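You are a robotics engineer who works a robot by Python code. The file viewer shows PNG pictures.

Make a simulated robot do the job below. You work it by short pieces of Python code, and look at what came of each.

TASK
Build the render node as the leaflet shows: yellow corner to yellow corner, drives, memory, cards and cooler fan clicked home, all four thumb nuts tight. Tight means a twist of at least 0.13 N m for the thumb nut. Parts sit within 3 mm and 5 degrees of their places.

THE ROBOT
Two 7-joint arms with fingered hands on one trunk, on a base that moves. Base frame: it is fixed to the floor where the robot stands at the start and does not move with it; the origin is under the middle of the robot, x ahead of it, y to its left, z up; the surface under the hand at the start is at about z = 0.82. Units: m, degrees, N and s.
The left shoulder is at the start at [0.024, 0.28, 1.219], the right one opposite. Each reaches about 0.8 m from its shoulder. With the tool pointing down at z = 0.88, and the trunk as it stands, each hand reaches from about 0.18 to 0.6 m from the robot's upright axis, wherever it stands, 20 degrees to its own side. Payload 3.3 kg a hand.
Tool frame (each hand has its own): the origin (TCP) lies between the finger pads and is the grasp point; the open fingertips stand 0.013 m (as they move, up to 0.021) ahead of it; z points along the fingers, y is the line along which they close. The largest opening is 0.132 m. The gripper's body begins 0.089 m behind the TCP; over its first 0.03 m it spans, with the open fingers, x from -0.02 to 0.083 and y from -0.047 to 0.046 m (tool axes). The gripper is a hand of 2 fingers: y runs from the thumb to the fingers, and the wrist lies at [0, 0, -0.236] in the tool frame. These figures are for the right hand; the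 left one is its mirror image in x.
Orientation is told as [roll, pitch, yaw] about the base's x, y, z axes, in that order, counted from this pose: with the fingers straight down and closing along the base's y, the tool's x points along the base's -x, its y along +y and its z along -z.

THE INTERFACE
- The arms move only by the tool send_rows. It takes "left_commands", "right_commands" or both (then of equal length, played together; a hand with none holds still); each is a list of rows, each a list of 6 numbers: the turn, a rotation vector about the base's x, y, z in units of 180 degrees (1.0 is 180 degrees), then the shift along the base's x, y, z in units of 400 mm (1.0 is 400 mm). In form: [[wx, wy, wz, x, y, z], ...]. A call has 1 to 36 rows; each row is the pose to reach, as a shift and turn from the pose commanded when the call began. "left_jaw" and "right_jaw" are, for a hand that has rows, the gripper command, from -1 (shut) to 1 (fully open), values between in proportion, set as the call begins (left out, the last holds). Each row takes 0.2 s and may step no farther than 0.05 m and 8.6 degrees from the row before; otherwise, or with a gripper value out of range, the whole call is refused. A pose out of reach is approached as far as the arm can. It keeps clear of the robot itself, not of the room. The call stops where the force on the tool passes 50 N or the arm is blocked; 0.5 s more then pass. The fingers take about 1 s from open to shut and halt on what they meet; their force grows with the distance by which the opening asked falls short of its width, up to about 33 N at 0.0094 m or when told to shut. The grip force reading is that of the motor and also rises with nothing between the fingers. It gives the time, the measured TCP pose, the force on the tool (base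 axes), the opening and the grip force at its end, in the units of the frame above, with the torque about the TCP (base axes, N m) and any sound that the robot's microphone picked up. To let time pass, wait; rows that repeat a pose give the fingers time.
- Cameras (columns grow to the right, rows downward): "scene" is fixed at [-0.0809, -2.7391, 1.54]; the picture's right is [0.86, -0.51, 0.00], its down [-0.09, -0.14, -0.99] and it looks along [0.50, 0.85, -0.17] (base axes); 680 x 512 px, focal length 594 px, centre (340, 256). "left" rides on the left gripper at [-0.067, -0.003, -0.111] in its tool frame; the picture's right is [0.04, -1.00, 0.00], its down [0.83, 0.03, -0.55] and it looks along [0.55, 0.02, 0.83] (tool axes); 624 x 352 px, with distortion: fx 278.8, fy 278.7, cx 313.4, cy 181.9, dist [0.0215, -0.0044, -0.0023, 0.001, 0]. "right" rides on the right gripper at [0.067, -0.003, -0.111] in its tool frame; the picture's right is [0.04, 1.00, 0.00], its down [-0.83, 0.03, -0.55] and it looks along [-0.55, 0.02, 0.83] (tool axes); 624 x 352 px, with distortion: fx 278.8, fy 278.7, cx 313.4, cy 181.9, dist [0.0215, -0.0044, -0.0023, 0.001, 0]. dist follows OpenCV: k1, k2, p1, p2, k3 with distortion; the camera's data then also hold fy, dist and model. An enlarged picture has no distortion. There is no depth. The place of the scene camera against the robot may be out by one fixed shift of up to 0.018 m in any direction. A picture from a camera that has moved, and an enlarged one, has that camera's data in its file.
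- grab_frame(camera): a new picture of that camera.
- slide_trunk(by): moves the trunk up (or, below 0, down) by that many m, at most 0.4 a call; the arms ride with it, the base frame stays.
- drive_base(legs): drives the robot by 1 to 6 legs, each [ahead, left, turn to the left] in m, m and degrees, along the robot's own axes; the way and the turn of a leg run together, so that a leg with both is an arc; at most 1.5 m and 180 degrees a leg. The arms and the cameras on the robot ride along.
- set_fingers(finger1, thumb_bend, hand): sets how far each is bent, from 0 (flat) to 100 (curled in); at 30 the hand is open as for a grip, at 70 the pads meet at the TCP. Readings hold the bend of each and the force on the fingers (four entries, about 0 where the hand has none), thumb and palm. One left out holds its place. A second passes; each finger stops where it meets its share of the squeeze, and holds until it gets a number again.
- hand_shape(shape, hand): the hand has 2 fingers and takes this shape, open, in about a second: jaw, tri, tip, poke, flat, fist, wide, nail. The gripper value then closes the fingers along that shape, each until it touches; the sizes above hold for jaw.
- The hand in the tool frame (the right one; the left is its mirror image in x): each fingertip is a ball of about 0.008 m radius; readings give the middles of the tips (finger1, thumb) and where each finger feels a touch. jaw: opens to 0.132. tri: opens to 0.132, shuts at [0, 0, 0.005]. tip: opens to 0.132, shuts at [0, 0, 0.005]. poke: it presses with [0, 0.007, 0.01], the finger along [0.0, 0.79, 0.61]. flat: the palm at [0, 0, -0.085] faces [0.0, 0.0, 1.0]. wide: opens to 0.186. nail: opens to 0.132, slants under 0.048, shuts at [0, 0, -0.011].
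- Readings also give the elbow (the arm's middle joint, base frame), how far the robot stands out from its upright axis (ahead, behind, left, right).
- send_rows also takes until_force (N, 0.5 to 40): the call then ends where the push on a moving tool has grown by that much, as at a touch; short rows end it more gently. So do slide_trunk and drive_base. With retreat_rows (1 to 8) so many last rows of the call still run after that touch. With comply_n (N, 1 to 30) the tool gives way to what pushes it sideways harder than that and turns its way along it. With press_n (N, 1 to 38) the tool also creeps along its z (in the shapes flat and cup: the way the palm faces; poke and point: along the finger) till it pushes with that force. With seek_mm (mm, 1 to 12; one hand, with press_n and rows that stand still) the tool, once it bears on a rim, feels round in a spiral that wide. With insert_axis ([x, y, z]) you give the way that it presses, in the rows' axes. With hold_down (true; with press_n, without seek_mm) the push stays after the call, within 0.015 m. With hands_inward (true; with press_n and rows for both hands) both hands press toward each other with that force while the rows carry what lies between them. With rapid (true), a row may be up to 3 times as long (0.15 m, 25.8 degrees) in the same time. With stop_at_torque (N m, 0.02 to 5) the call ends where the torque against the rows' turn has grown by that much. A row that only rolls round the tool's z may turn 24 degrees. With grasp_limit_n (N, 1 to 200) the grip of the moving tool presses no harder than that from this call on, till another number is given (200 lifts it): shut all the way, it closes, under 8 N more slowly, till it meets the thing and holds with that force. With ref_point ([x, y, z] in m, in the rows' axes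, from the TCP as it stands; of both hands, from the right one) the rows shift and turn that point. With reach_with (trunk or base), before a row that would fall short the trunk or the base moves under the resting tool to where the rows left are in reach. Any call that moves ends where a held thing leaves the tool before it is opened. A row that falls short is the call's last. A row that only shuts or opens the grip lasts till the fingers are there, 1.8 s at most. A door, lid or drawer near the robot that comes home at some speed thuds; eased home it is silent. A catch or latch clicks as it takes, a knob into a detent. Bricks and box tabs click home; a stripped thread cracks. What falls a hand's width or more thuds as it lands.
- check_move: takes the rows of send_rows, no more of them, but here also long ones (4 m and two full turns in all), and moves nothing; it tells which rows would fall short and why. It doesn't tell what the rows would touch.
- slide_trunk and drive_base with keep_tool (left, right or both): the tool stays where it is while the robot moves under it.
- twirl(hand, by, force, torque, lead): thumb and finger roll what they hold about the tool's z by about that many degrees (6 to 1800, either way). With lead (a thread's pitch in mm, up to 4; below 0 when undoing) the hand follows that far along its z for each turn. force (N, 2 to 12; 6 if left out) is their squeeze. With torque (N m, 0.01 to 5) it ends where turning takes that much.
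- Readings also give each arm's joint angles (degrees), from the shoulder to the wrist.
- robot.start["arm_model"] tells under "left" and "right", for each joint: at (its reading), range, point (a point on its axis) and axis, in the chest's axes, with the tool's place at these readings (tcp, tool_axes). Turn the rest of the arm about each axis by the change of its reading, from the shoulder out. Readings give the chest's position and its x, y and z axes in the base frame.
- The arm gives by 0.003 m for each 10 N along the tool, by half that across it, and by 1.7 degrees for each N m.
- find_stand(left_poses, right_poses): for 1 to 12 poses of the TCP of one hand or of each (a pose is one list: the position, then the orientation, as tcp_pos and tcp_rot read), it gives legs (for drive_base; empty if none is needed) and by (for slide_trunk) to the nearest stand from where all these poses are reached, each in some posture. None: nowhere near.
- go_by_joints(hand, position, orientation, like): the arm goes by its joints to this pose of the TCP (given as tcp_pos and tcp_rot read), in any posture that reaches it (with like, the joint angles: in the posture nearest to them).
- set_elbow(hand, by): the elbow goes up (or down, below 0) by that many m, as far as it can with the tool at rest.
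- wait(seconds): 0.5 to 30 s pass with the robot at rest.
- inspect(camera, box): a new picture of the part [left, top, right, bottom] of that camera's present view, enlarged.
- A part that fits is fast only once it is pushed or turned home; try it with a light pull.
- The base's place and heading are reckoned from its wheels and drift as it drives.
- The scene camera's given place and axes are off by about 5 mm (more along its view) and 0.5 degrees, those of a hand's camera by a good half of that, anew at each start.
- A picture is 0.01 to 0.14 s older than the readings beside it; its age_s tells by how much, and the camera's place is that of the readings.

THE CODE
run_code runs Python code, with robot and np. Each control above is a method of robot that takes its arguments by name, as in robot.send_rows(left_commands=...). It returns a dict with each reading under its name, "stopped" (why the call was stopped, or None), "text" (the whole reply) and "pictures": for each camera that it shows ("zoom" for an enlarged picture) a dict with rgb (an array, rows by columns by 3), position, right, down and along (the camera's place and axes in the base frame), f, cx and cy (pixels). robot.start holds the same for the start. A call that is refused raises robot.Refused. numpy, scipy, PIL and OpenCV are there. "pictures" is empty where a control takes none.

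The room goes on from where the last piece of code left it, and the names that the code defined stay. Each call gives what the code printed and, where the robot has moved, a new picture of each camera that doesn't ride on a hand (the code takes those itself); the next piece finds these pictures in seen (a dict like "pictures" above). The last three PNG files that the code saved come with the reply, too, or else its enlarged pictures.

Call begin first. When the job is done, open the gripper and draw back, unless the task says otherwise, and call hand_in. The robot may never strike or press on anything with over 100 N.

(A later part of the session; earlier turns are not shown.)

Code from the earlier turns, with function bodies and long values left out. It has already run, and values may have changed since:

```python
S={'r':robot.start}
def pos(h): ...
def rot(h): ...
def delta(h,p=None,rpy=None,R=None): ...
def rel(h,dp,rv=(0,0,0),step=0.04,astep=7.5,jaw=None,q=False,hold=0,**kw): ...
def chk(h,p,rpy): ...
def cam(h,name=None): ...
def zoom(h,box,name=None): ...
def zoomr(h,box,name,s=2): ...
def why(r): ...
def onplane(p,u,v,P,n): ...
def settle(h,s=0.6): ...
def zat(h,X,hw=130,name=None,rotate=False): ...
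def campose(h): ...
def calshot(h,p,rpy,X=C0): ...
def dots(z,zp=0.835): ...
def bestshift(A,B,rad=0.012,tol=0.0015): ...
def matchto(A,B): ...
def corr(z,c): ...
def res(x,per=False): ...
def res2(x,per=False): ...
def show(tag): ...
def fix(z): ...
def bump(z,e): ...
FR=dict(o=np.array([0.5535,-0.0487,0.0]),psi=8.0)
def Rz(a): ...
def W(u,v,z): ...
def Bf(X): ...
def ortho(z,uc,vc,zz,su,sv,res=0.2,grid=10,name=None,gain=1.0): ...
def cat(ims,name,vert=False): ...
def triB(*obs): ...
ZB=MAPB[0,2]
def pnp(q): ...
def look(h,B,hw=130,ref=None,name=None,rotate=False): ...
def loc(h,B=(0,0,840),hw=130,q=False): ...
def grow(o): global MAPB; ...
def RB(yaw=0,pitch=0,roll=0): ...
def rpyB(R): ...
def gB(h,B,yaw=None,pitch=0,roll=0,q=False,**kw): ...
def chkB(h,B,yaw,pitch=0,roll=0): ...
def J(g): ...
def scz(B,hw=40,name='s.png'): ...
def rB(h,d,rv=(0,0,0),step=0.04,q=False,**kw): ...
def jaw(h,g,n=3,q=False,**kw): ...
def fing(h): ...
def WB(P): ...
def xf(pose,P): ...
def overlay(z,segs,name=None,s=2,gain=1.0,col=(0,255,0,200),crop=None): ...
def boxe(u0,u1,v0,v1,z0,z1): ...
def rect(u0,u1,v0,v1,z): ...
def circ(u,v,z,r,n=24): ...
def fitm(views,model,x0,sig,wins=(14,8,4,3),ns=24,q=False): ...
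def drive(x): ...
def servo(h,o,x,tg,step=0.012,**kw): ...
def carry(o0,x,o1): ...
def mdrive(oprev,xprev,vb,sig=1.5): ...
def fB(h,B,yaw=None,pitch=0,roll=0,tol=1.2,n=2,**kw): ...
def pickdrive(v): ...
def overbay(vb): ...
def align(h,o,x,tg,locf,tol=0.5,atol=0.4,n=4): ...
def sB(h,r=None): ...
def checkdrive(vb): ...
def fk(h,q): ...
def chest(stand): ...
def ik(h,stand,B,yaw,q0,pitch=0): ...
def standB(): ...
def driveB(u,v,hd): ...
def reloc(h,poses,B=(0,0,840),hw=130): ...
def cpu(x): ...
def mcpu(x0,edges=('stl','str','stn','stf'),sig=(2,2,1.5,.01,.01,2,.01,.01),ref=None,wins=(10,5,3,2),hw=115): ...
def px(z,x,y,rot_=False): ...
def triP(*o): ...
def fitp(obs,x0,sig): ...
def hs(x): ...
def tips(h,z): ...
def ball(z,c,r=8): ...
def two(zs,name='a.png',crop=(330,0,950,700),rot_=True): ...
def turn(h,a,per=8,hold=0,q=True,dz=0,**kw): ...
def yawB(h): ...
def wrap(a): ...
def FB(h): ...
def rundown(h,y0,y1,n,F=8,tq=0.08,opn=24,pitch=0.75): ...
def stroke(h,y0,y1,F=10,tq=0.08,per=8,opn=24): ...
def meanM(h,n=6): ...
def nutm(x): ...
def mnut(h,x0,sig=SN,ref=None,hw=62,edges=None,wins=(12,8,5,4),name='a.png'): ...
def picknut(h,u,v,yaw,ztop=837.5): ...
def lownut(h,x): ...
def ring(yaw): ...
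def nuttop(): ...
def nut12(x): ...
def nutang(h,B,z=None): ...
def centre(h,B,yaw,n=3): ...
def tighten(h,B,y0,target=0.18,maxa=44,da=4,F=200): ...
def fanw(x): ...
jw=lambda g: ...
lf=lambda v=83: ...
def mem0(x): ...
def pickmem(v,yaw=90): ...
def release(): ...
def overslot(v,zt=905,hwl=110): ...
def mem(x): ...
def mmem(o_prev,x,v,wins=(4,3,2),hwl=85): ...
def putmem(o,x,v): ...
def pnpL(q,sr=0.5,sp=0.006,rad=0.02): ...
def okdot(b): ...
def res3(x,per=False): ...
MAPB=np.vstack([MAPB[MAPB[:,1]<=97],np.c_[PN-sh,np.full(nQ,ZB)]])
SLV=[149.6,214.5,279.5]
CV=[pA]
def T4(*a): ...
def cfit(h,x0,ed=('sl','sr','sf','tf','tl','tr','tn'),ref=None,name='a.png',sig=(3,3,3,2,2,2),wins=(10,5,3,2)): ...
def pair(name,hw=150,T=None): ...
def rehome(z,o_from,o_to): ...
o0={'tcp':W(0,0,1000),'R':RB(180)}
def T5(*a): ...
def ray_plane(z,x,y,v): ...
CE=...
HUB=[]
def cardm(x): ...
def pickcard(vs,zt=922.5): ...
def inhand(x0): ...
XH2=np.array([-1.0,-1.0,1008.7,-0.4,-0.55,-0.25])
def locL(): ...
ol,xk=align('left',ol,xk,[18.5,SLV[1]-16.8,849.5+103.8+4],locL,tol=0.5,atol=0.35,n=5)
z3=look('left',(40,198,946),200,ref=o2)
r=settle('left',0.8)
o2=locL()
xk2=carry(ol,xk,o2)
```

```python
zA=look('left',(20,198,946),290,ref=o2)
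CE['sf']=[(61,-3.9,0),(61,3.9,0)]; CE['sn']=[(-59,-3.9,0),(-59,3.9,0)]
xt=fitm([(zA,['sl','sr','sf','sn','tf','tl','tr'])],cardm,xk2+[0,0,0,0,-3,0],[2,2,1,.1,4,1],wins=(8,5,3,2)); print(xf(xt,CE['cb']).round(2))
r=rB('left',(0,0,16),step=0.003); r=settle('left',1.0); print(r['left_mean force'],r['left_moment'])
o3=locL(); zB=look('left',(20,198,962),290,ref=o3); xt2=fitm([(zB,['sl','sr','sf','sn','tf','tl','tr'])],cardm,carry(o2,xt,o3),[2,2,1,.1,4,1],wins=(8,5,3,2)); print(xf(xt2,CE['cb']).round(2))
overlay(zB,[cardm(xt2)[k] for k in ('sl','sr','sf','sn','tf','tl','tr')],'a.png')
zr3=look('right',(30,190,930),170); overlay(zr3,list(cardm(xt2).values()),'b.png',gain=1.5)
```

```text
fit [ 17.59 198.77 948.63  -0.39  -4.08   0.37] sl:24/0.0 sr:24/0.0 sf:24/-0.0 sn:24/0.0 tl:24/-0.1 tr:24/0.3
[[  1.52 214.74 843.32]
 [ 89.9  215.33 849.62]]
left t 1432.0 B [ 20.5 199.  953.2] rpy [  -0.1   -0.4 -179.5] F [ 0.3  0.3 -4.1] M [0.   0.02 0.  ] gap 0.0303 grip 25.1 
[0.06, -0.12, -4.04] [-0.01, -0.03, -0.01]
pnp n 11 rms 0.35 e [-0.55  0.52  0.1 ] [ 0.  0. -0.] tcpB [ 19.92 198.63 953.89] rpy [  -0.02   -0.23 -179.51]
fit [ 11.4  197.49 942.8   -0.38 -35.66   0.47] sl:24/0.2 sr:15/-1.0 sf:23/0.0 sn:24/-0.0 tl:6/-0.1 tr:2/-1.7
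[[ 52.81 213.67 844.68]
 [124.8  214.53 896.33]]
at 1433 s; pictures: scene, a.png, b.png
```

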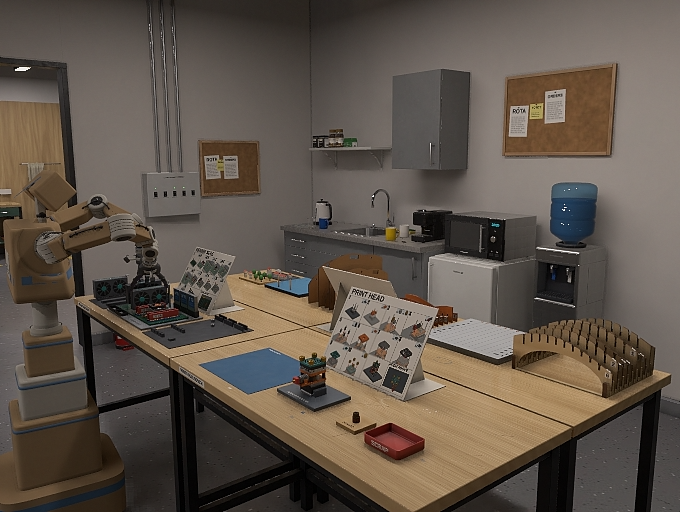

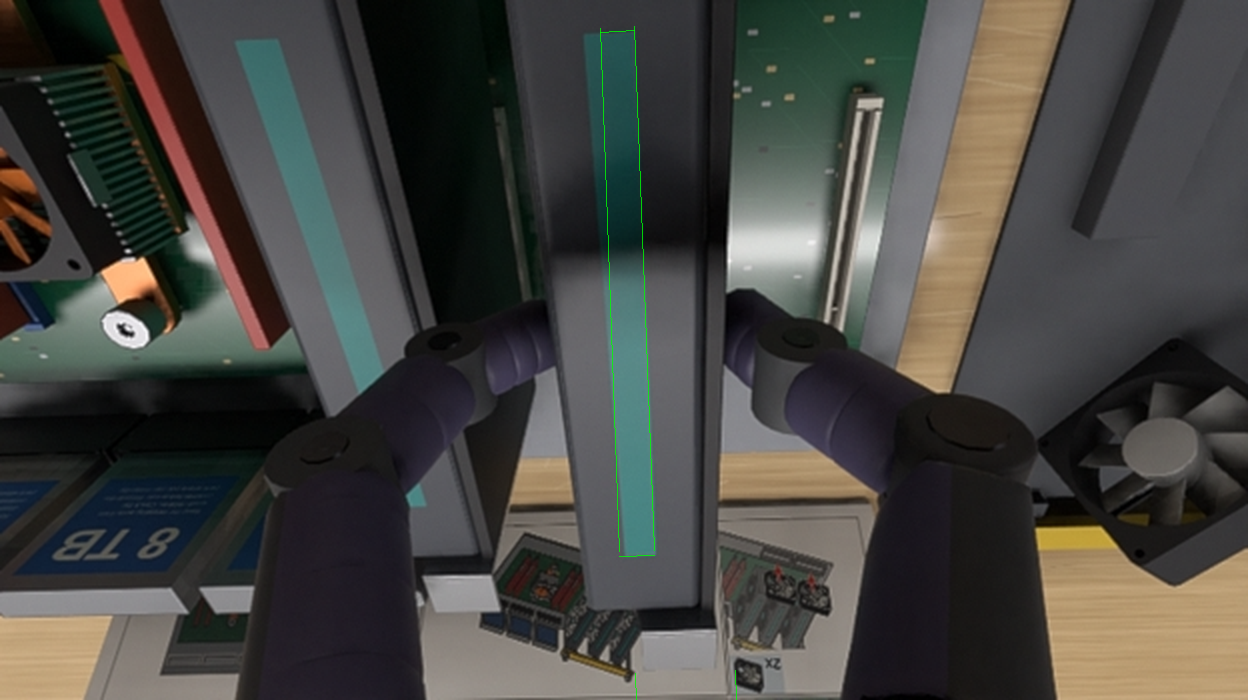

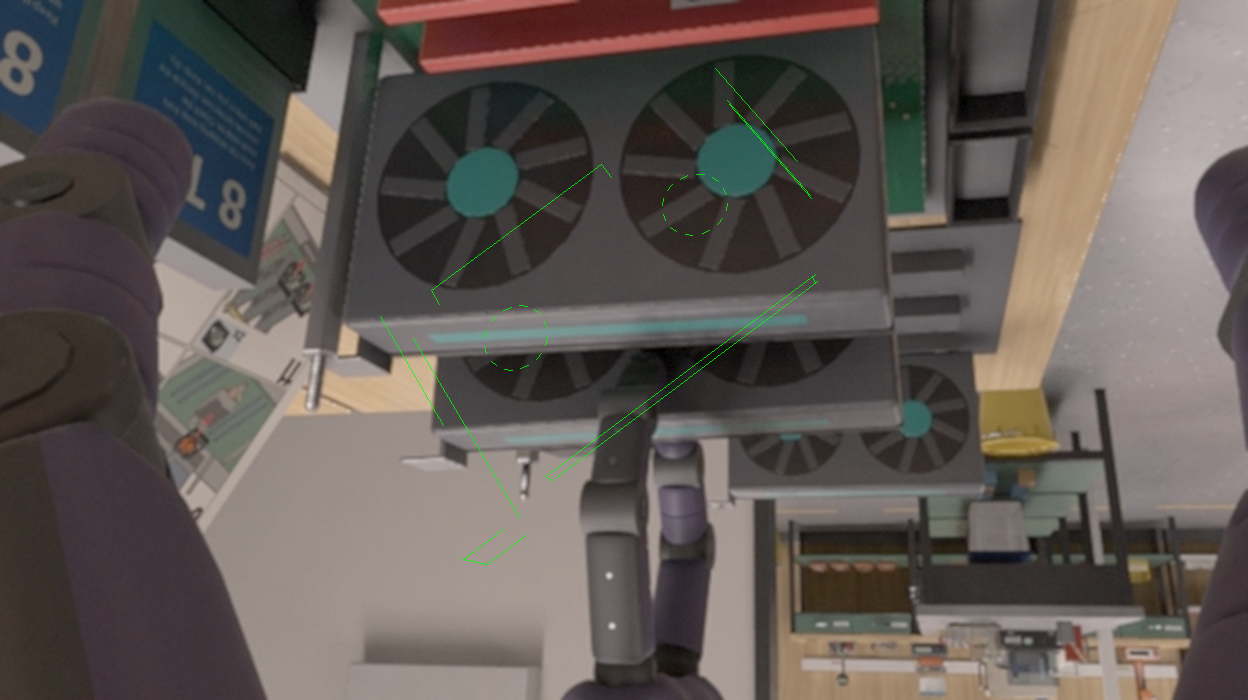

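```python
gB('left',(10,205,1075),180,step=0.015,q=True)
def side(x0,P=(-26,215,1078)):
    gB('left',P,180,step=0.02,q=True); gB('right',(-35,10,968),80,-38,q=True); settle('left')
    za=look('left',np.add(P,(0,0,8)),290); ra=look('right',np.add(P,(10,-2,-41)),125)
    HL_=rehome(za,za,o0); Ha=rehome(ra,za,o0)
    x=fitm([(HL_,['sl','sr']),(Ha,HUB+['cb'])],lambda y:cardm(np.r_[y[:3],x0[3],y[4:]]),x0,[2,2,2,1,2,1],wins=(12,8,4,3),ns=8,q=True); x[3]=x0[3]
    print('side',x.round(2),'conn',xf(x,CE['cb']).round(2).tolist())
    overlay(Ha,list(cardm(x).values()),'a.png',gain=1.5); overlay(HL_,[cardm(x)[k] for k in ('sl','sr','sf','sn','tf','tl','tr')],'b.png')
    return x,za,ra
xs2b,za,ra=side(XH2+[0,0,0,0,-1,0])
```

```text
side [  -1.45   -0.8  1006.3    -0.4    -1.84    0.25] conn [[-21.57, 15.18, 901.69], [66.98, 15.57, 904.54]]
at 1438 s; pictures: scene, a.png, b.png
```

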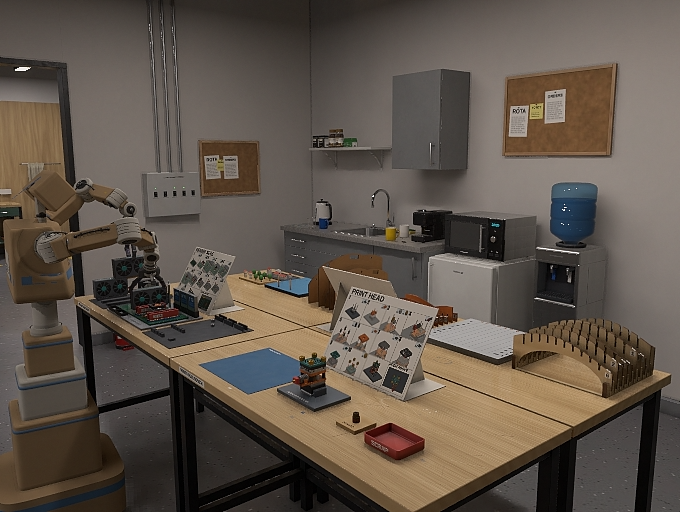

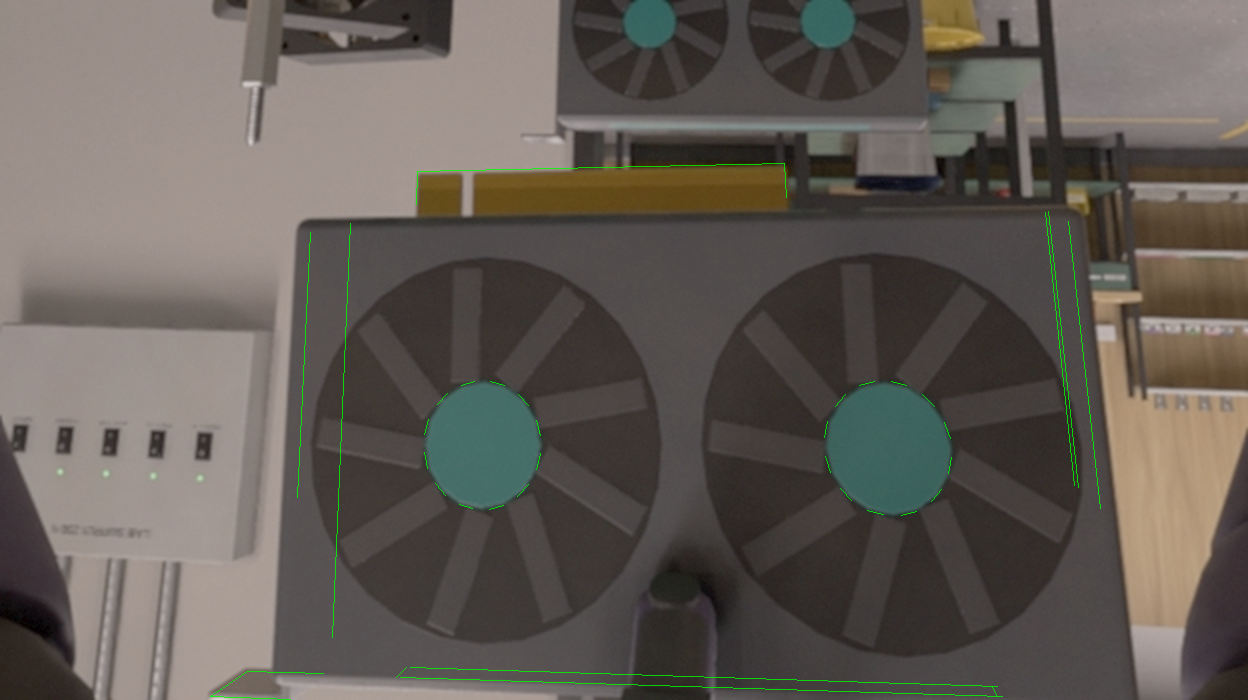

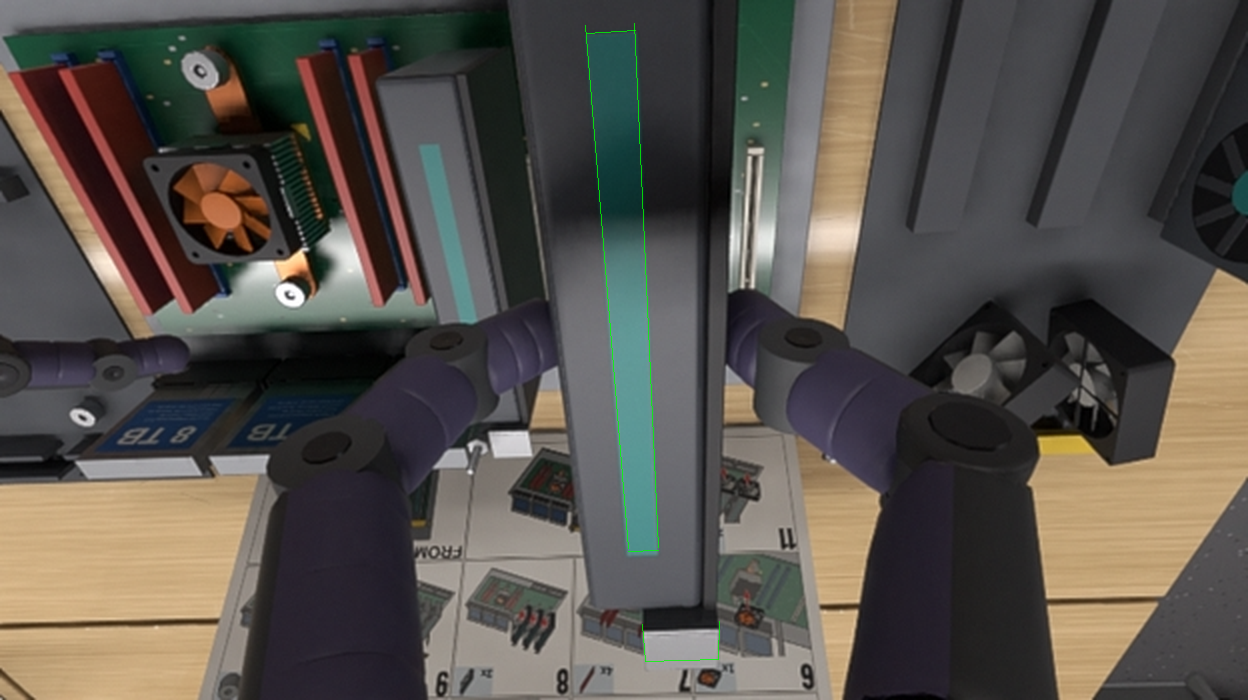

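```python
XH2=np.array([-1.3,-0.85,1007.0,-0.4,-1.9,0.15])
gB('right',(-45,-40,985),75,-35,q=True)
gB('left',(15,205,1070),180,step=0.02,q=True); gB('left',(16,201,985),180,step=0.015,until_force=5); settle('left')
ol=locL(); xk=carry(o0,XH2,ol); print(xk.round(2))
ol,xk=align('left',ol,xk,[18.3,SLV[1]-16.8,849.5+103.8+9],locL,n=1)
ol,xk=align('left',ol,xk,[18.3,SLV[1]-16.8,849.5+103.8+2.5],locL,tol=0.5,atol=0.35,n=5)
def feed(ol,xk,tg,n=5,dz=2.2):
    for i in range(n):
        c=xf(xk,CE['cb']).mean(0); e=np.clip(np.array(tg)-c[:2],-0.8,0.8)*0.7
        r=rB('left',(e[0],e[1],-dz),step=0.0012,until_force=3,q=True); r2=settle('left',0.8)
        o2=locL(); xk=carry(ol,xk,o2); ol=o2; F=Rz(FR['psi']).T@np.array(r2['left_mean force'])
        print(xf(xk,CE['cb']).round(1).tolist(),F.round(1),r2['left_moment'],r['stopped'] and 'STOP'); 
        if F[2]>-2.8 or r['stopped'] or xf(xk,CE['cb'])[:,2].mean()<843.5: break
    return ol,xk
print(xf(xk,CE['cb']).round(2))
ol,xk=feed(ol,xk,(39.3,SLV[1]))
```

```text
left t 1443.3 B [ 16.  206.7 985.6] rpy [  -0.2    0.  -179.9] F [-0.3  0.2 -3.8] M [-0.01  0.    0.01] gap 0.0302 grip 24.9 
pnp n 8 rms 0.06 e [-0.27 -0.98 -0.06] [-0.    0.   -0.01] tcpB [ 14.92 203.92 984.97] rpy [ -0.05  -0.42 179.58]
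[ 13.66 203.07 991.98  -0.35  -1.48  -0.27]
move [  4.45  -5.32 -29.71] [0.35 1.48 0.27]
pnp n 11 rms 0.34 e [-0.22 -0.26  0.02] [ 0.    0.   -0.01] tcpB [ 19.67 196.91 956.2 ] rpy [  -0.59   -1.6  -179.73]
  part [ 18.57 195.98 963.22   0.2   -0.3    0.4 ]
move [-0.3   1.68 -7.43] [-0.2  0.3 -0.4]
pnp n 11 rms 0.19 e [0.1  0.77 1.12] [0.01 0.01 0.02] tcpB [ 19.3  197.99 947.54] rpy [ -0.25  -1.97 179.74]
  part [ 18.24 197.12 954.57  -0.15   0.07  -0.12]
move [0.06 0.51 1.05] [ 0.12 -0.06  0.1 ]
pnp n 11 rms 0.33 e [-0.19 -0.02  0.36] [ 0.01  0.   -0.01] tcpB [ 19.56 198.27 948.66] rpy [ -0.3   -1.92 179.74]
  part [ 18.49 197.39 955.69  -0.09   0.02  -0.11]
[[ -4.92 214.06 851.88]
 [ 83.68 213.89 851.84]]
pnp n 12 rms 0.22 e [0.17 0.75 0.81] [ 0.01 -0.    0.01] tcpB [ 19.02 198.25 946.16] rpy [ -0.29  -1.97 179.74]
[[-5.5, 214.0, 849.4], [83.1, 213.9, 849.3]] [-0.   0.  -4.1] [-0.02, -0.02, 0.02] None
pnp n 12 rms 0.30 e [-0.75  0.61  0.4 ] [0.   0.02 0.  ] tcpB [ 19.46 198.85 944.71] rpy [ -0.29  -1.93 179.71]
[[-5.0, 214.6, 847.9], [83.6, 214.4, 847.9]] [ 0.1  0.  -4.2] [0.03, 0.02, 0.0] None
pnp n 12 rms 0.16 e [ 0.61 -0.56  0.37] [ 0.   -0.01  0.01] tcpB [ 19.52 198.62 941.47] rpy [ -0.31  -2.01 179.75]
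[[-5.1, 214.4, 844.7], [83.5, 214.3, 844.5]] [ 0.2  0.1 -3.7] [0.02, -0.01, 0.02] None
pnp n 12 rms 0.25 e [-0.08 -0.21  1.45] [ 0.01  0.01 -0.02] tcpB [ 19.06 199.52 939.23] rpy [ -0.24  -1.95 179.72]
[[-5.5, 215.2, 842.4], [83.1, 215.0, 842.4]] [-0.2 -0.3 -4.1] [-0.04, 0.02, 0.01] None
at 1455 s; pictures: scene, 1977_zoom.png, 1980_zoom.png, 1983_zoom.png
```

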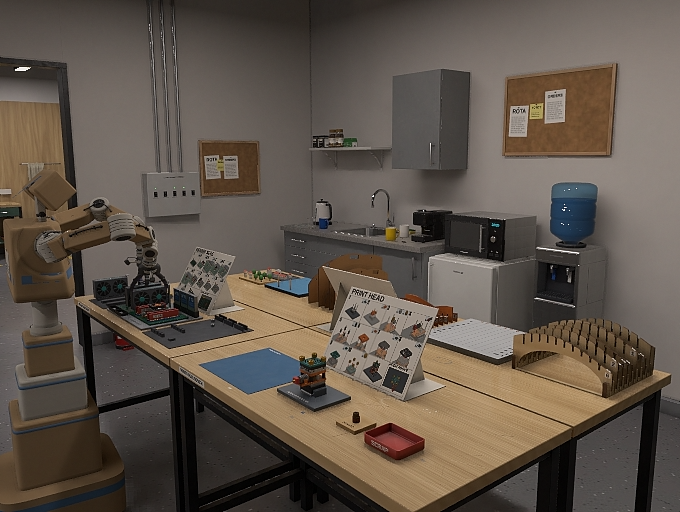

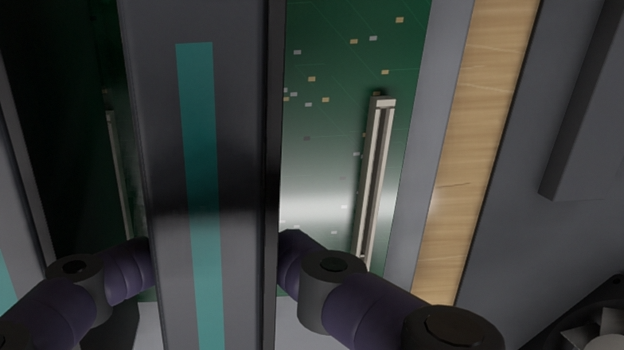

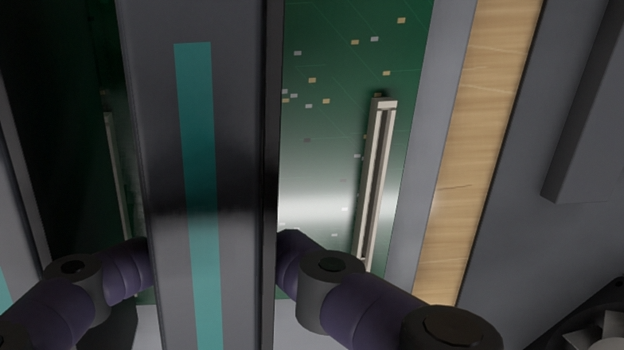

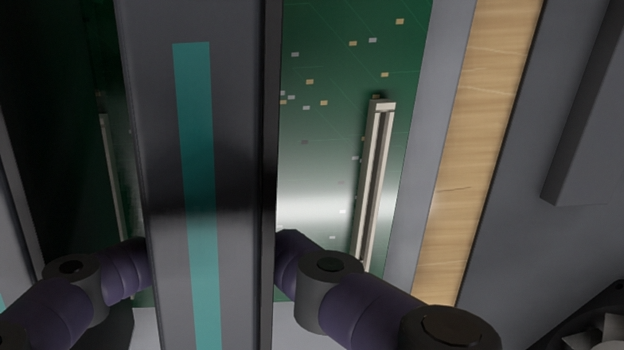

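```python
r=rB('left',(0.2,-0.4,-7),step=0.001,until_force=12); why(r); r=settle('left',0.8); print(r['left_mean force'],r['left_moment'])
o2=locL(); xk2=carry(ol,xk,o2); print(xk2.round(2), xf(xk2,CE['cb']).round(2)); fing('left')
zA=look('left',(20,198,946),290,ref=o2); overlay(zA,[cardm(xk2)[k] for k in ('sl','sr','sf','sn','tf','tl','tr')],'a.png')
```

```text
left t 1456.4 B [ 19.8 200.7 934.8] rpy [  0.1  -1.8 179.6] F [0.7 1.4 2.4] M [-0.17 -0.01  0.01] gap 0.0307 grip 25.2 
["left joints allow a turn about the tool's z of: [270.0, -100.0]"]
[0.06, 0.82, 2.83] [-0.12, -0.05, -0.01]
pnp n 12 rms 0.09 e [-0.15  0.74  0.33] [ 0.   -0.01  0.02] tcpB [ 19.54 199.62 935.31] rpy [  0.09  -1.94 179.7 ]
[ 18.47 198.79 942.35  -0.49   0.04  -0.14] [[ -4.97 214.76 838.43]
 [ 83.63 214.54 838.36]]
{'left_finger_gap': 0.0307, 'left_bend': [62.0, 60.0], 'left_finger forces': [29.3, 0.0, 0.0, 0.0, 25.4, 0.0], 'left_fingertips': [[0.0002, 0.0217, 0.0047], [0.0, -0.023, 0.0042]], 'left_touch': [[0.0009, 0.0173, 0.0051], [0.0001, -0.0187, 0.0047]]}
at 1457 s; pictures: scene, a.png
```

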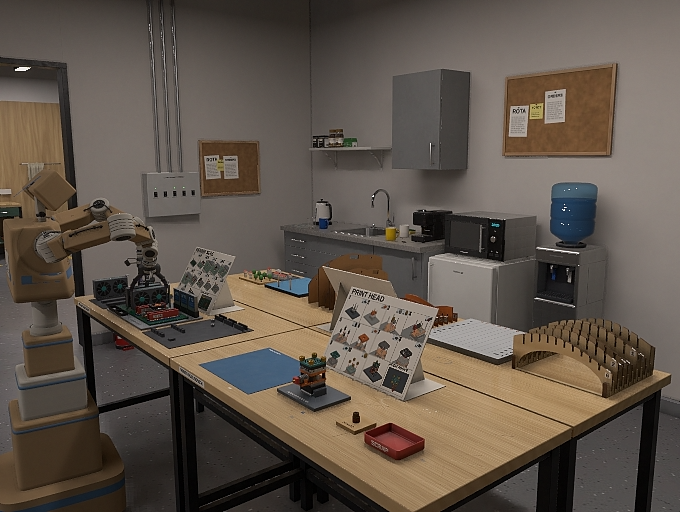

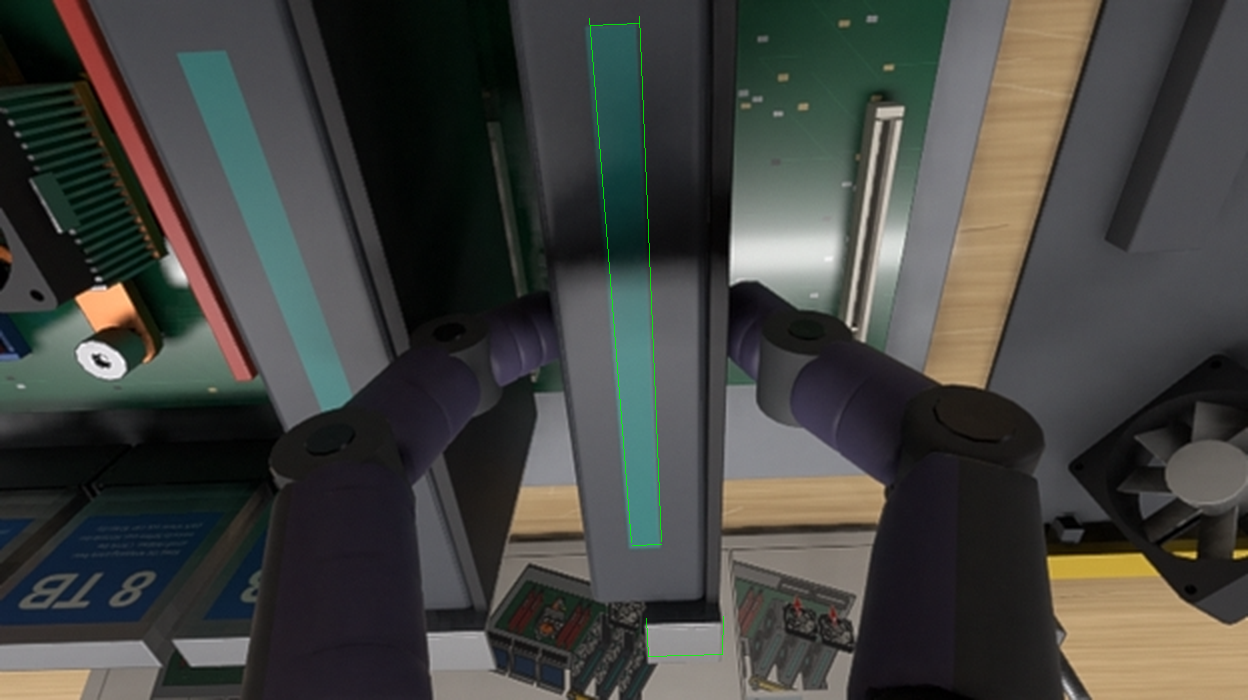

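```python
r=rB('left',(0,0,6),step=0.0015); r=settle('left',0.8); print(r['left_mean force'],r['left_moment']); fing('left')
o2=locL(); print(xf(carry(ol,xk,o2),CE['cb']).round(2))
r=jaw('left',0,4,grasp_limit_n=3); r=settle('left',0.8); print(r['left_mean force'],r['left_moment']); fing('left')
r=jaw('left',38.5,4); r=settle('left',0.8); print(r['left_mean force'],r['left_moment']); fing('left')
o2=locL(); zA=look('left',(20,198,946),290,ref=o2)
xq=np.array([18.4,197.7,944,0,0,0.]); overlay(zA,[cardm(xq)[k] for k in ('sl','sr','sf','sn','tf','tl','tr')]+[cardm(xq-[0,65,0.5,0,0,0])[k] for k in ('sl','sr','sf','sn','tf','tl','tr')],'a.png')
```

```text
left t 1458.3 B [ 20.4 200.5 937.1] rpy [  0.   -1.9 179.6] F [-1.  -0.3 -4.5] M [-0.03 -0.02  0.  ] gap 0.0306 grip 25.5 
[0.15, -0.24, -4.15] [-0.06, -0.02, -0.04]
{'left_finger_gap': 0.0306, 'left_bend': [62.0, 60.0], 'left_finger forces': [24.9, 0.1, 0.0, 0.0, 24.4, 0.0], 'left_fingertips': [[0.0002, 0.0217, 0.0047], [0.0, -0.023, 0.0042]], 'left_touch': [[-0.0009, 0.0184, 0.0043], [0.0007, -0.0182, 0.0038]]}
pnp n 12 rms 0.09 e [-0.23 -0.13  0.99] [0.01 0.   0.01] tcpB [ 19.91 199.43 938.3 ] rpy [ -0.17  -1.97 179.74]
[[ -4.63 214.99 841.5 ]
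 [ 83.96 214.82 841.39]]
left t 1460.3 B [ 20.4 200.6 937. ] rpy [  0.   -1.9 179.6] F [-0.3 -0.5 -4.5] M [-0.05  0.02  0.  ] gap 0.0313 grip 3.8 
[0.16, -0.54, -3.87] [0.04, -0.02, -0.02]
{'left_finger_gap': 0.0307, 'left_bend': [60.0, 61.0], 'left_finger forces': [3.0, 0.1, 0.1, 0.0, 2.9, 0.1], 'left_fingertips': [[0.0011, 0.0248, 0.0064], [0.0006, -0.0244, 0.0049]], 'left_touch': [[-0.0001, 0.0178, 0.0059], [0.0002, -0.0188, 0.0049]]}
left t 1462.6 B [ 20.3 201.7 939.5] rpy [ -0.1  -1.9 179.7] F [-1.2  4.2  0.8] M [-0.03 -0.01  0.03] gap 0.0375 grip 0.0 
[-0.43, 3.65, 1.34] [-0.09, 0.0, -0.01]
{'left_finger_gap': 0.038, 'left_bend': [58.0, 59.0], 'left_finger forces': [5.1, 0.0, 0.1, 0.0, 0.0, 0.1], 'left_fingertips': [[0.0006, 0.0282, 0.0067], [-0.0007, -0.0277, 0.0046]], 'left_touch': [[0.0, 0.049, -0.0055], None]}
pnp n 11 rms 0.04 e [-0.88 -0.24  0.02] [ 0.  0. -0.] tcpB [ 19.66 201.   939.2 ] rpy [ -0.15  -1.9  179.77]
at 1463 s; pictures: scene, a.png
```

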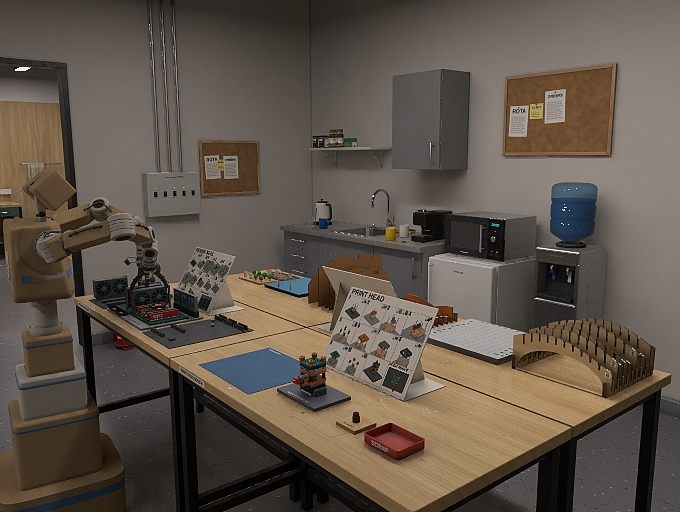

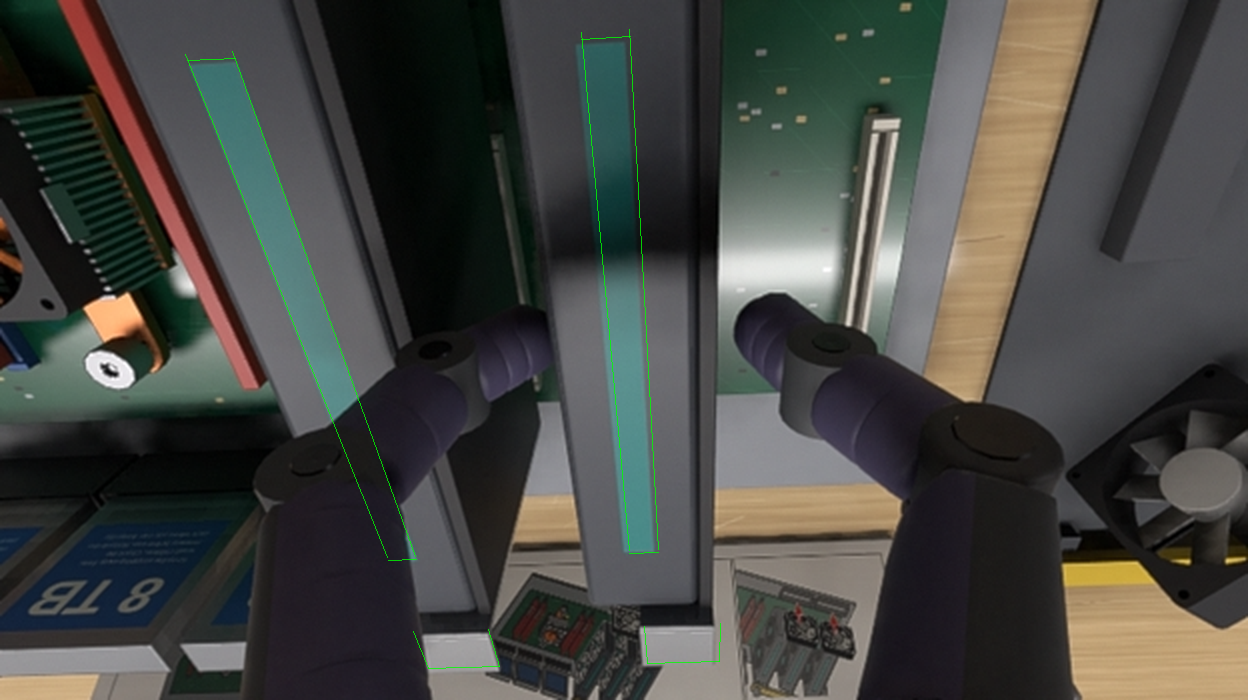

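```python
r=rB('left',(0,0.5,1.0),(-8,0,0),astep=2); r=settle('left',0.8); print(r['left_mean force'],r['left_moment']); fing('left')
o2=locL(); zA=look('left',(20,198,946),290,ref=o2)
overlay(zA,[cardm(xq)[k] for k in ('sl','sr','sf','sn','tf','tl','tr')]+[cardm(xq-[0,65,0.5,0,0,0])[k] for k in ('sl','sr','sf','sn','tf','tl','tr')],'a.png')
def tipsB(o,h='left'): return np.array([Bf(o['tcp']+o['R']@np.array(t)) for t in S['r'][h+'_fingertips']]).round(1)
print(tipsB(o2))
```

```text
left t 1464.7 B [ 18.9 200.7 940.2] rpy [  7.7  -1.6 179.4] F [ 0.6 -0.7 -0.6] M [-0.01 -0.01  0.02] gap 0.0412 grip 0.0 
[0.1, -0.71, 0.32] [-0.03, -0.01, -0.03]
{'left_finger_gap': 0.0382, 'left_bend': [58.0, 59.0], 'left_finger forces': [1.0, 0.0, 0.0, 0.0, 0.0, 0.1], 'left_fingertips': [[-0.0004, 0.0282, 0.0053], [-0.0007, -0.0277, 0.0046]], 'left_touch': [[-0.0004, 0.0213, 0.0038], None]}
pnp n 11 rms 0.06 e [0.17 0.48 0.12] [-0.   -0.    0.04] tcpB [ 18.85 200.6  940.59] rpy [  7.77  -1.75 179.44]
[[ 18.1 171.9 939.2]
 [ 18.2 227.4 932.3]]
at 1466 s; pictures: scene, a.png
```

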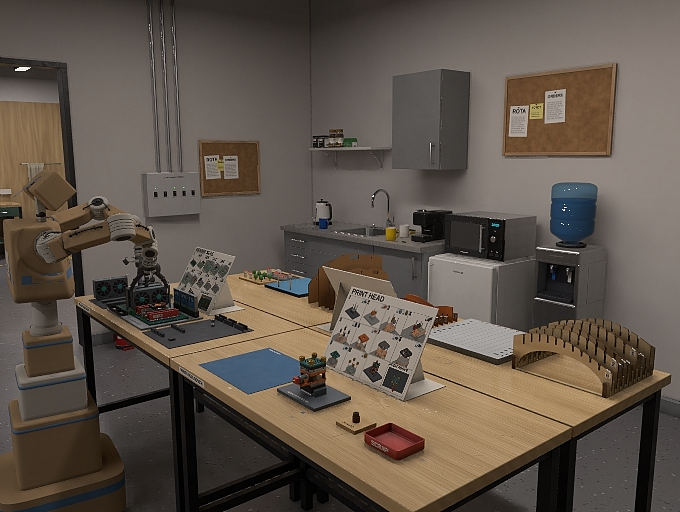

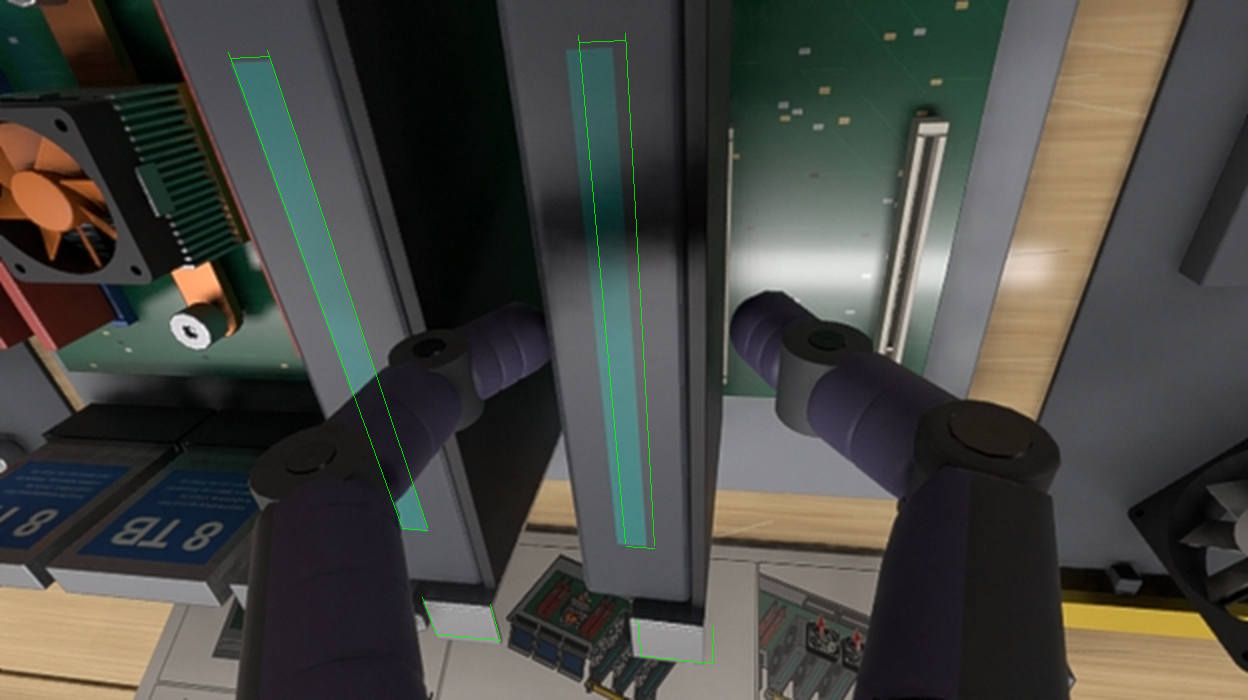

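```python
r=rB('left',(0,0.5,-4.2),step=0.0015,until_force=3); r=settle('left',0.8); print(r['left_mean force'],r['left_moment']); fing('left')
r=jaw('left',0,5,grasp_limit_n=18); r=settle('left',0.8); print(r['left_mean force'],r['left_moment']); fing('left')
o2=locL(); print(tipsB(o2)); zA=look('left',(20,198,946),290,ref=o2)
overlay(zA,[cardm(xq)[k] for k in ('sl','sr','sf','sn','tf','tl','tr')]+[cardm(xq-[0,65,0.5,0,0,0])[k] for k in ('sl','sr','sf','sn','tf','tl','tr')],'a.png')
```

```text
left t 1466.4 B [ 20.1 200.1 936.5] rpy [  7.9  -1.6 179.3] F [-0.1 -0.7  1. ] M [-0.03  0.   -0.01] gap 0.0377 grip 0.0 
[0.18, -1.12, 0.42] [-0.03, 0.03, 0.01]
{'left_finger_gap': 0.0377, 'left_bend': [58.0, 59.0], 'left_finger forces': [0.8, 0.0, 0.0, 0.1, 0.0, 0.0], 'left_fingertips': [[-0.0004, 0.0282, 0.0053], [-0.0007, -0.0277, 0.0046]], 'left_touch': [[0.001, 0.0212, 0.0046], None]}
left t 1468.6 B [ 20.2 200.5 935.4] rpy [  7.7  -1.6 179.5] F [-1.5  0.8  0.2] M [ 0.1   0.02 -0.02] gap 0.0306 grip 17.6 
[-1.23, -0.04, 0.17] [0.06, 0.06, 0.02]
{'left_finger_gap': 0.0306, 'left_bend': [59.0, 63.0], 'left_finger forces': [17.1, 0.0, 0.0, 0.0, 17.3, 0.1], 'left_fingertips': [[-0.0002, 0.0275, 0.005], [-0.0001, -0.0206, 0.0049]], 'left_touch': [[0.0, 0.0213, 0.0045], [-0.0001, -0.0147, 0.0065]]}
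pnp n 12 rms 0.07 e [-0.05  0.4   0.74] [ 0.01 -0.   -0.04] tcpB [ 19.66 200.74 936.04] rpy [  7.58  -1.7  179.5 ]
[[ 19.2 172.8 934.7]
 [ 19.5 220.5 928.5]]
at 1469 s; pictures: scene, a.png
```

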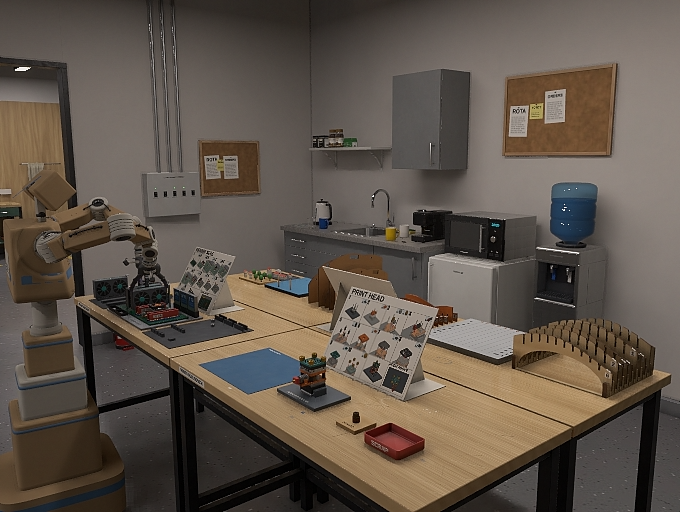

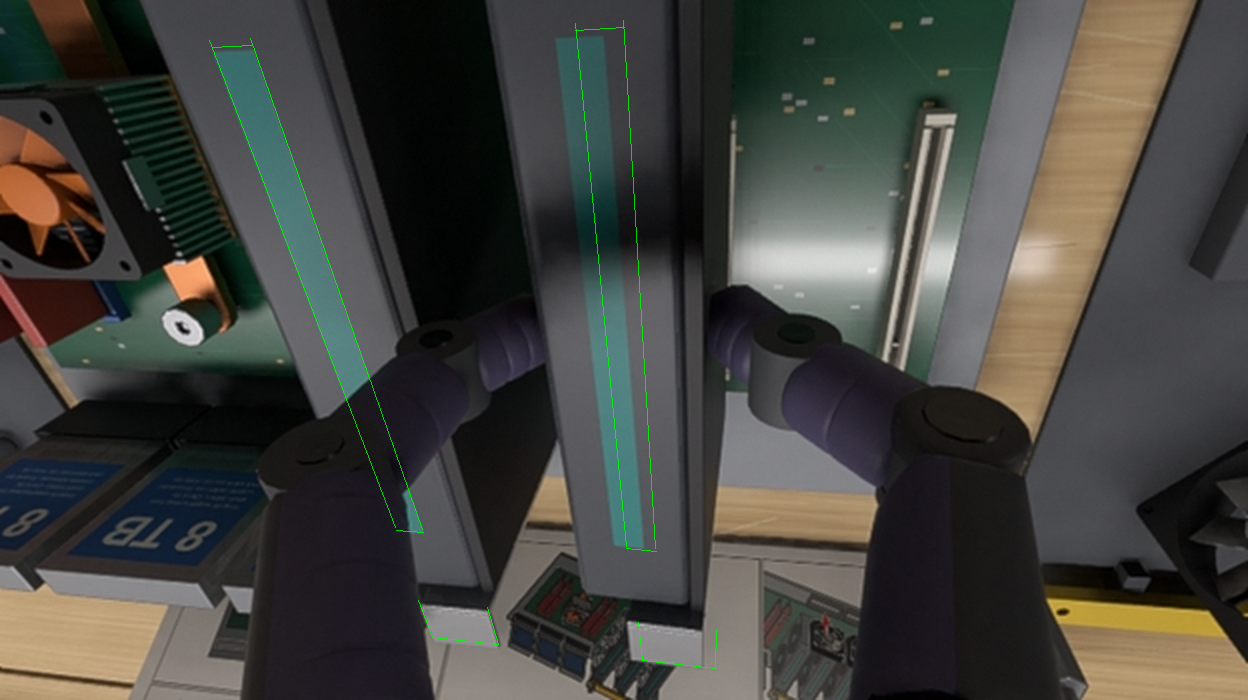

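```python
r=rB('left',(-0.5,3.1,0),(-1.6,0,0),step=0.002); r=settle('left',0.6)
o2=locL(); print(tipsB(o2)); zA=look('left',(20,198,946),290,ref=o2)
xt=fitm([(zA,['sl','sr'])],lambda y:cardm([18.8,y[0],943.7,0,0,y[1]]),[197.7,0],[3,1],wins=(8,5,3)); 
r=rB('left',(0,float(np.clip(197.7-xt[0],-1,1)),-7),step=0.001,until_force=12); why(r); r=settle('left',0.8); print(r['left_mean force'],r['left_moment']); fing('left')
o2=locL(); print(tipsB(o2)); zA=look('left',(20,198,946),290,ref=o2)
overlay(zA,[cardm(xq)[k] for k in ('sl','sr','sf','sn','tf','tl','tr')]+[cardm(xq-[0,65,0.5,0,0,0])[k] for k in ('sl','sr','sf','sn','tf','tl','tr')],'a.png')
```

```text
left t 1470.2 B [ 18.9 204.4 936.8] rpy [  9.1  -1.8 179.4] F [0.3 0.3 0.9] M [ 0.06 -0.01 -0.02] gap 0.0306 grip 17.6 
pnp n 12 rms 0.07 e [ 0.67 -0.3  -0.06] [-0.    0.01 -0.  ] tcpB [ 19.54 203.71 936.26] rpy [  9.04  -1.93 179.49]
[[ 19.1 175.8 935.7]
 [ 19.3 223.3 928.2]]
fit [197.24   0.08] sl:24/0.3 sr:24/-0.2
left t 1472.6 B [ 18.5 204.8 936.8] rpy [  9.1  -1.9 179.4] F [-0.4  0.5  3.7] M [0.01 0.03 0.01] gap 0.031 grip 17.9 ['heard: snap', 'stopped in row 6 ( (touch)']
["left joints allow a turn about the tool's z of: [270.0, -100.0]", 'heard: snap']
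[-1.14, 0.23, 3.32] [0.02, 0.03, 0.02]
{'left_finger_gap': 0.031, 'left_bend': [59.0, 63.0], 'left_finger forces': [18.3, 0.0, 0.1, 0.0, 18.9, 0.1], 'left_fingertips': [[-0.0002, 0.0275, 0.005], [-0.0002, -0.0202, 0.0037]], 'left_touch': [[-0.0001, 0.0223, 0.0038], [0.0005, -0.0141, 0.005]]}
pnp n 12 rms 0.06 e [ 0.61 -0.35 -0.  ] [ 0.   -0.   -0.03] tcpB [ 19.11 203.97 936.29] rpy [  9.06  -1.95 179.45]
[[ 18.6 176.  935.7]
 [ 18.9 223.3 929.5]]
at 1473 s; pictures: scene, a.png
```

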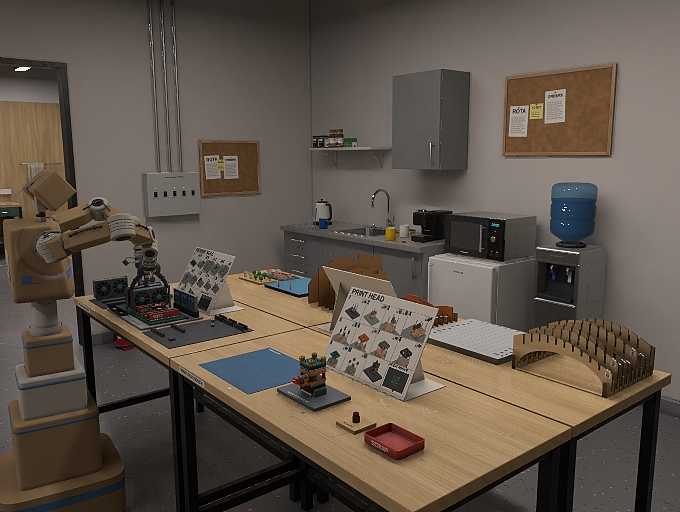

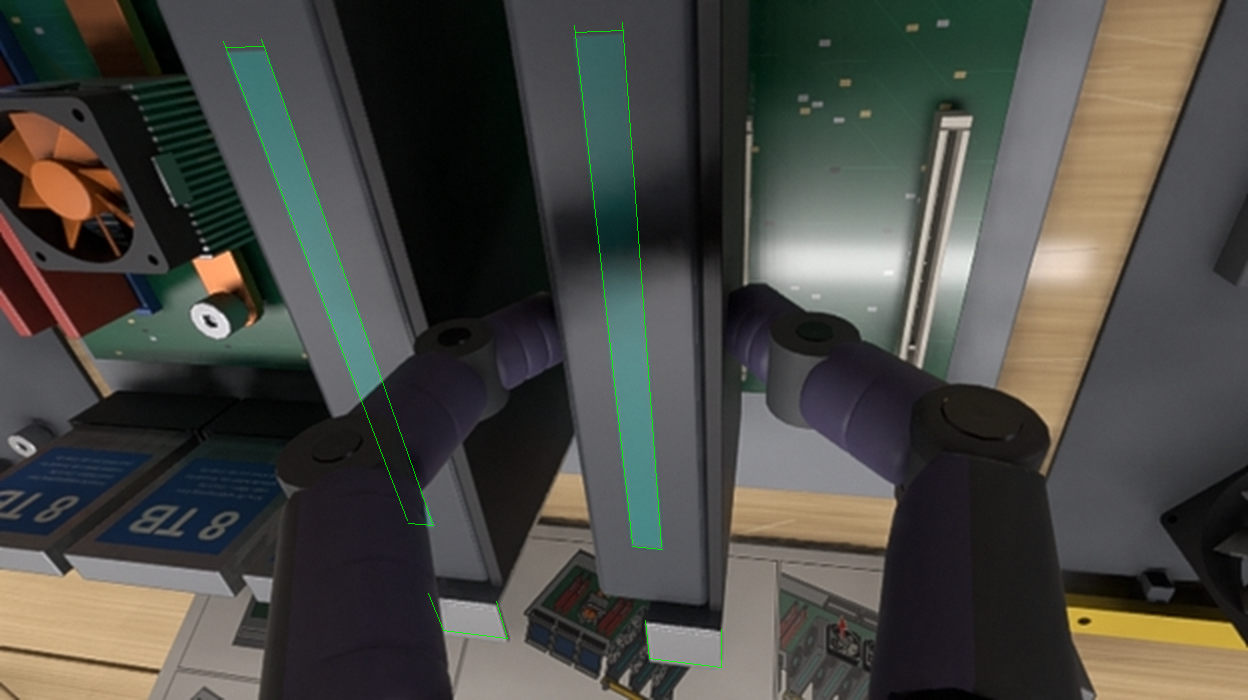

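```python
r=jaw('left',41.5,5); fing('left'); r=rB('left',(0,0,35),step=0.006,until_force=5); settle('left')
gB('left',(10,215,1010),180,q=True)
gB('left',(-26,548,1020),180,q=True); jaw('left',44,3,q=True); fB('left',(-26,548.6,965),180); settle('left')
z1=look('left',(10,548,929),200)
x1=fitm([(z1,['sl','sr','sf','tf','tl','tr']),(CV[1],['sl','sr','sf','sn'])],lambda y:cardm([y[0],y[1],y[2],0,0,y[3]]),[-26,547.1,929.3,0],[5,5,1,2],wins=(5,3,2))
overlay(z1,[cardm([x1[0],x1[1],x1[2],0,0,x1[3]])[k] for k in ('sl','sr','sf','sn','tf','tl','tr')],'b.png')
```

```text
left t 1475.3 B [ 19.8 204.1 934.7] rpy [  9.3  -1.8 179.5] F [-0.9 -0.1  0.4] M [-0.02 -0.04  0.  ] gap 0.0411 grip 0.0 
{'left_finger_gap': 0.0411, 'left_bend': [57.0, 58.0], 'left_finger forces': [0.6, 0.0, 0.0, 0.0, 0.0, 0.0], 'left_fingertips': [[0.0002, 0.0288, 0.0048], [0.0001, -0.0285, 0.0052]], 'left_touch': [[0.0001, 0.022, 0.004], None]}
left t 1477.1 B [ 18.7 205.4 971.5] rpy [  9.3  -1.7 179.5] F [0.1 0.5 0.1] M [0.04 0.04 0.  ] gap 0.0407 grip 0.2 
left t 1484.0 B [-25.2 547.9 965.3] rpy [  0.2   0.2 179.8] F [ 0.2 -0.7 -0.3] M [0.01 0.01 0.  ] gap 0.0429 grip 0.1 
fit [-26.8  547.22 930.17   0.09] sl:20/0.3 sr:20/-0.2 sf:24/0.6 tf:24/-0.9 tl:24/-0.3 tr:24/0.3 sl:24/0.2 sr:24/-0.3 sf:24/0.0 sn:24/-0.1
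at 1485 s; pictures: scene, b.png
```

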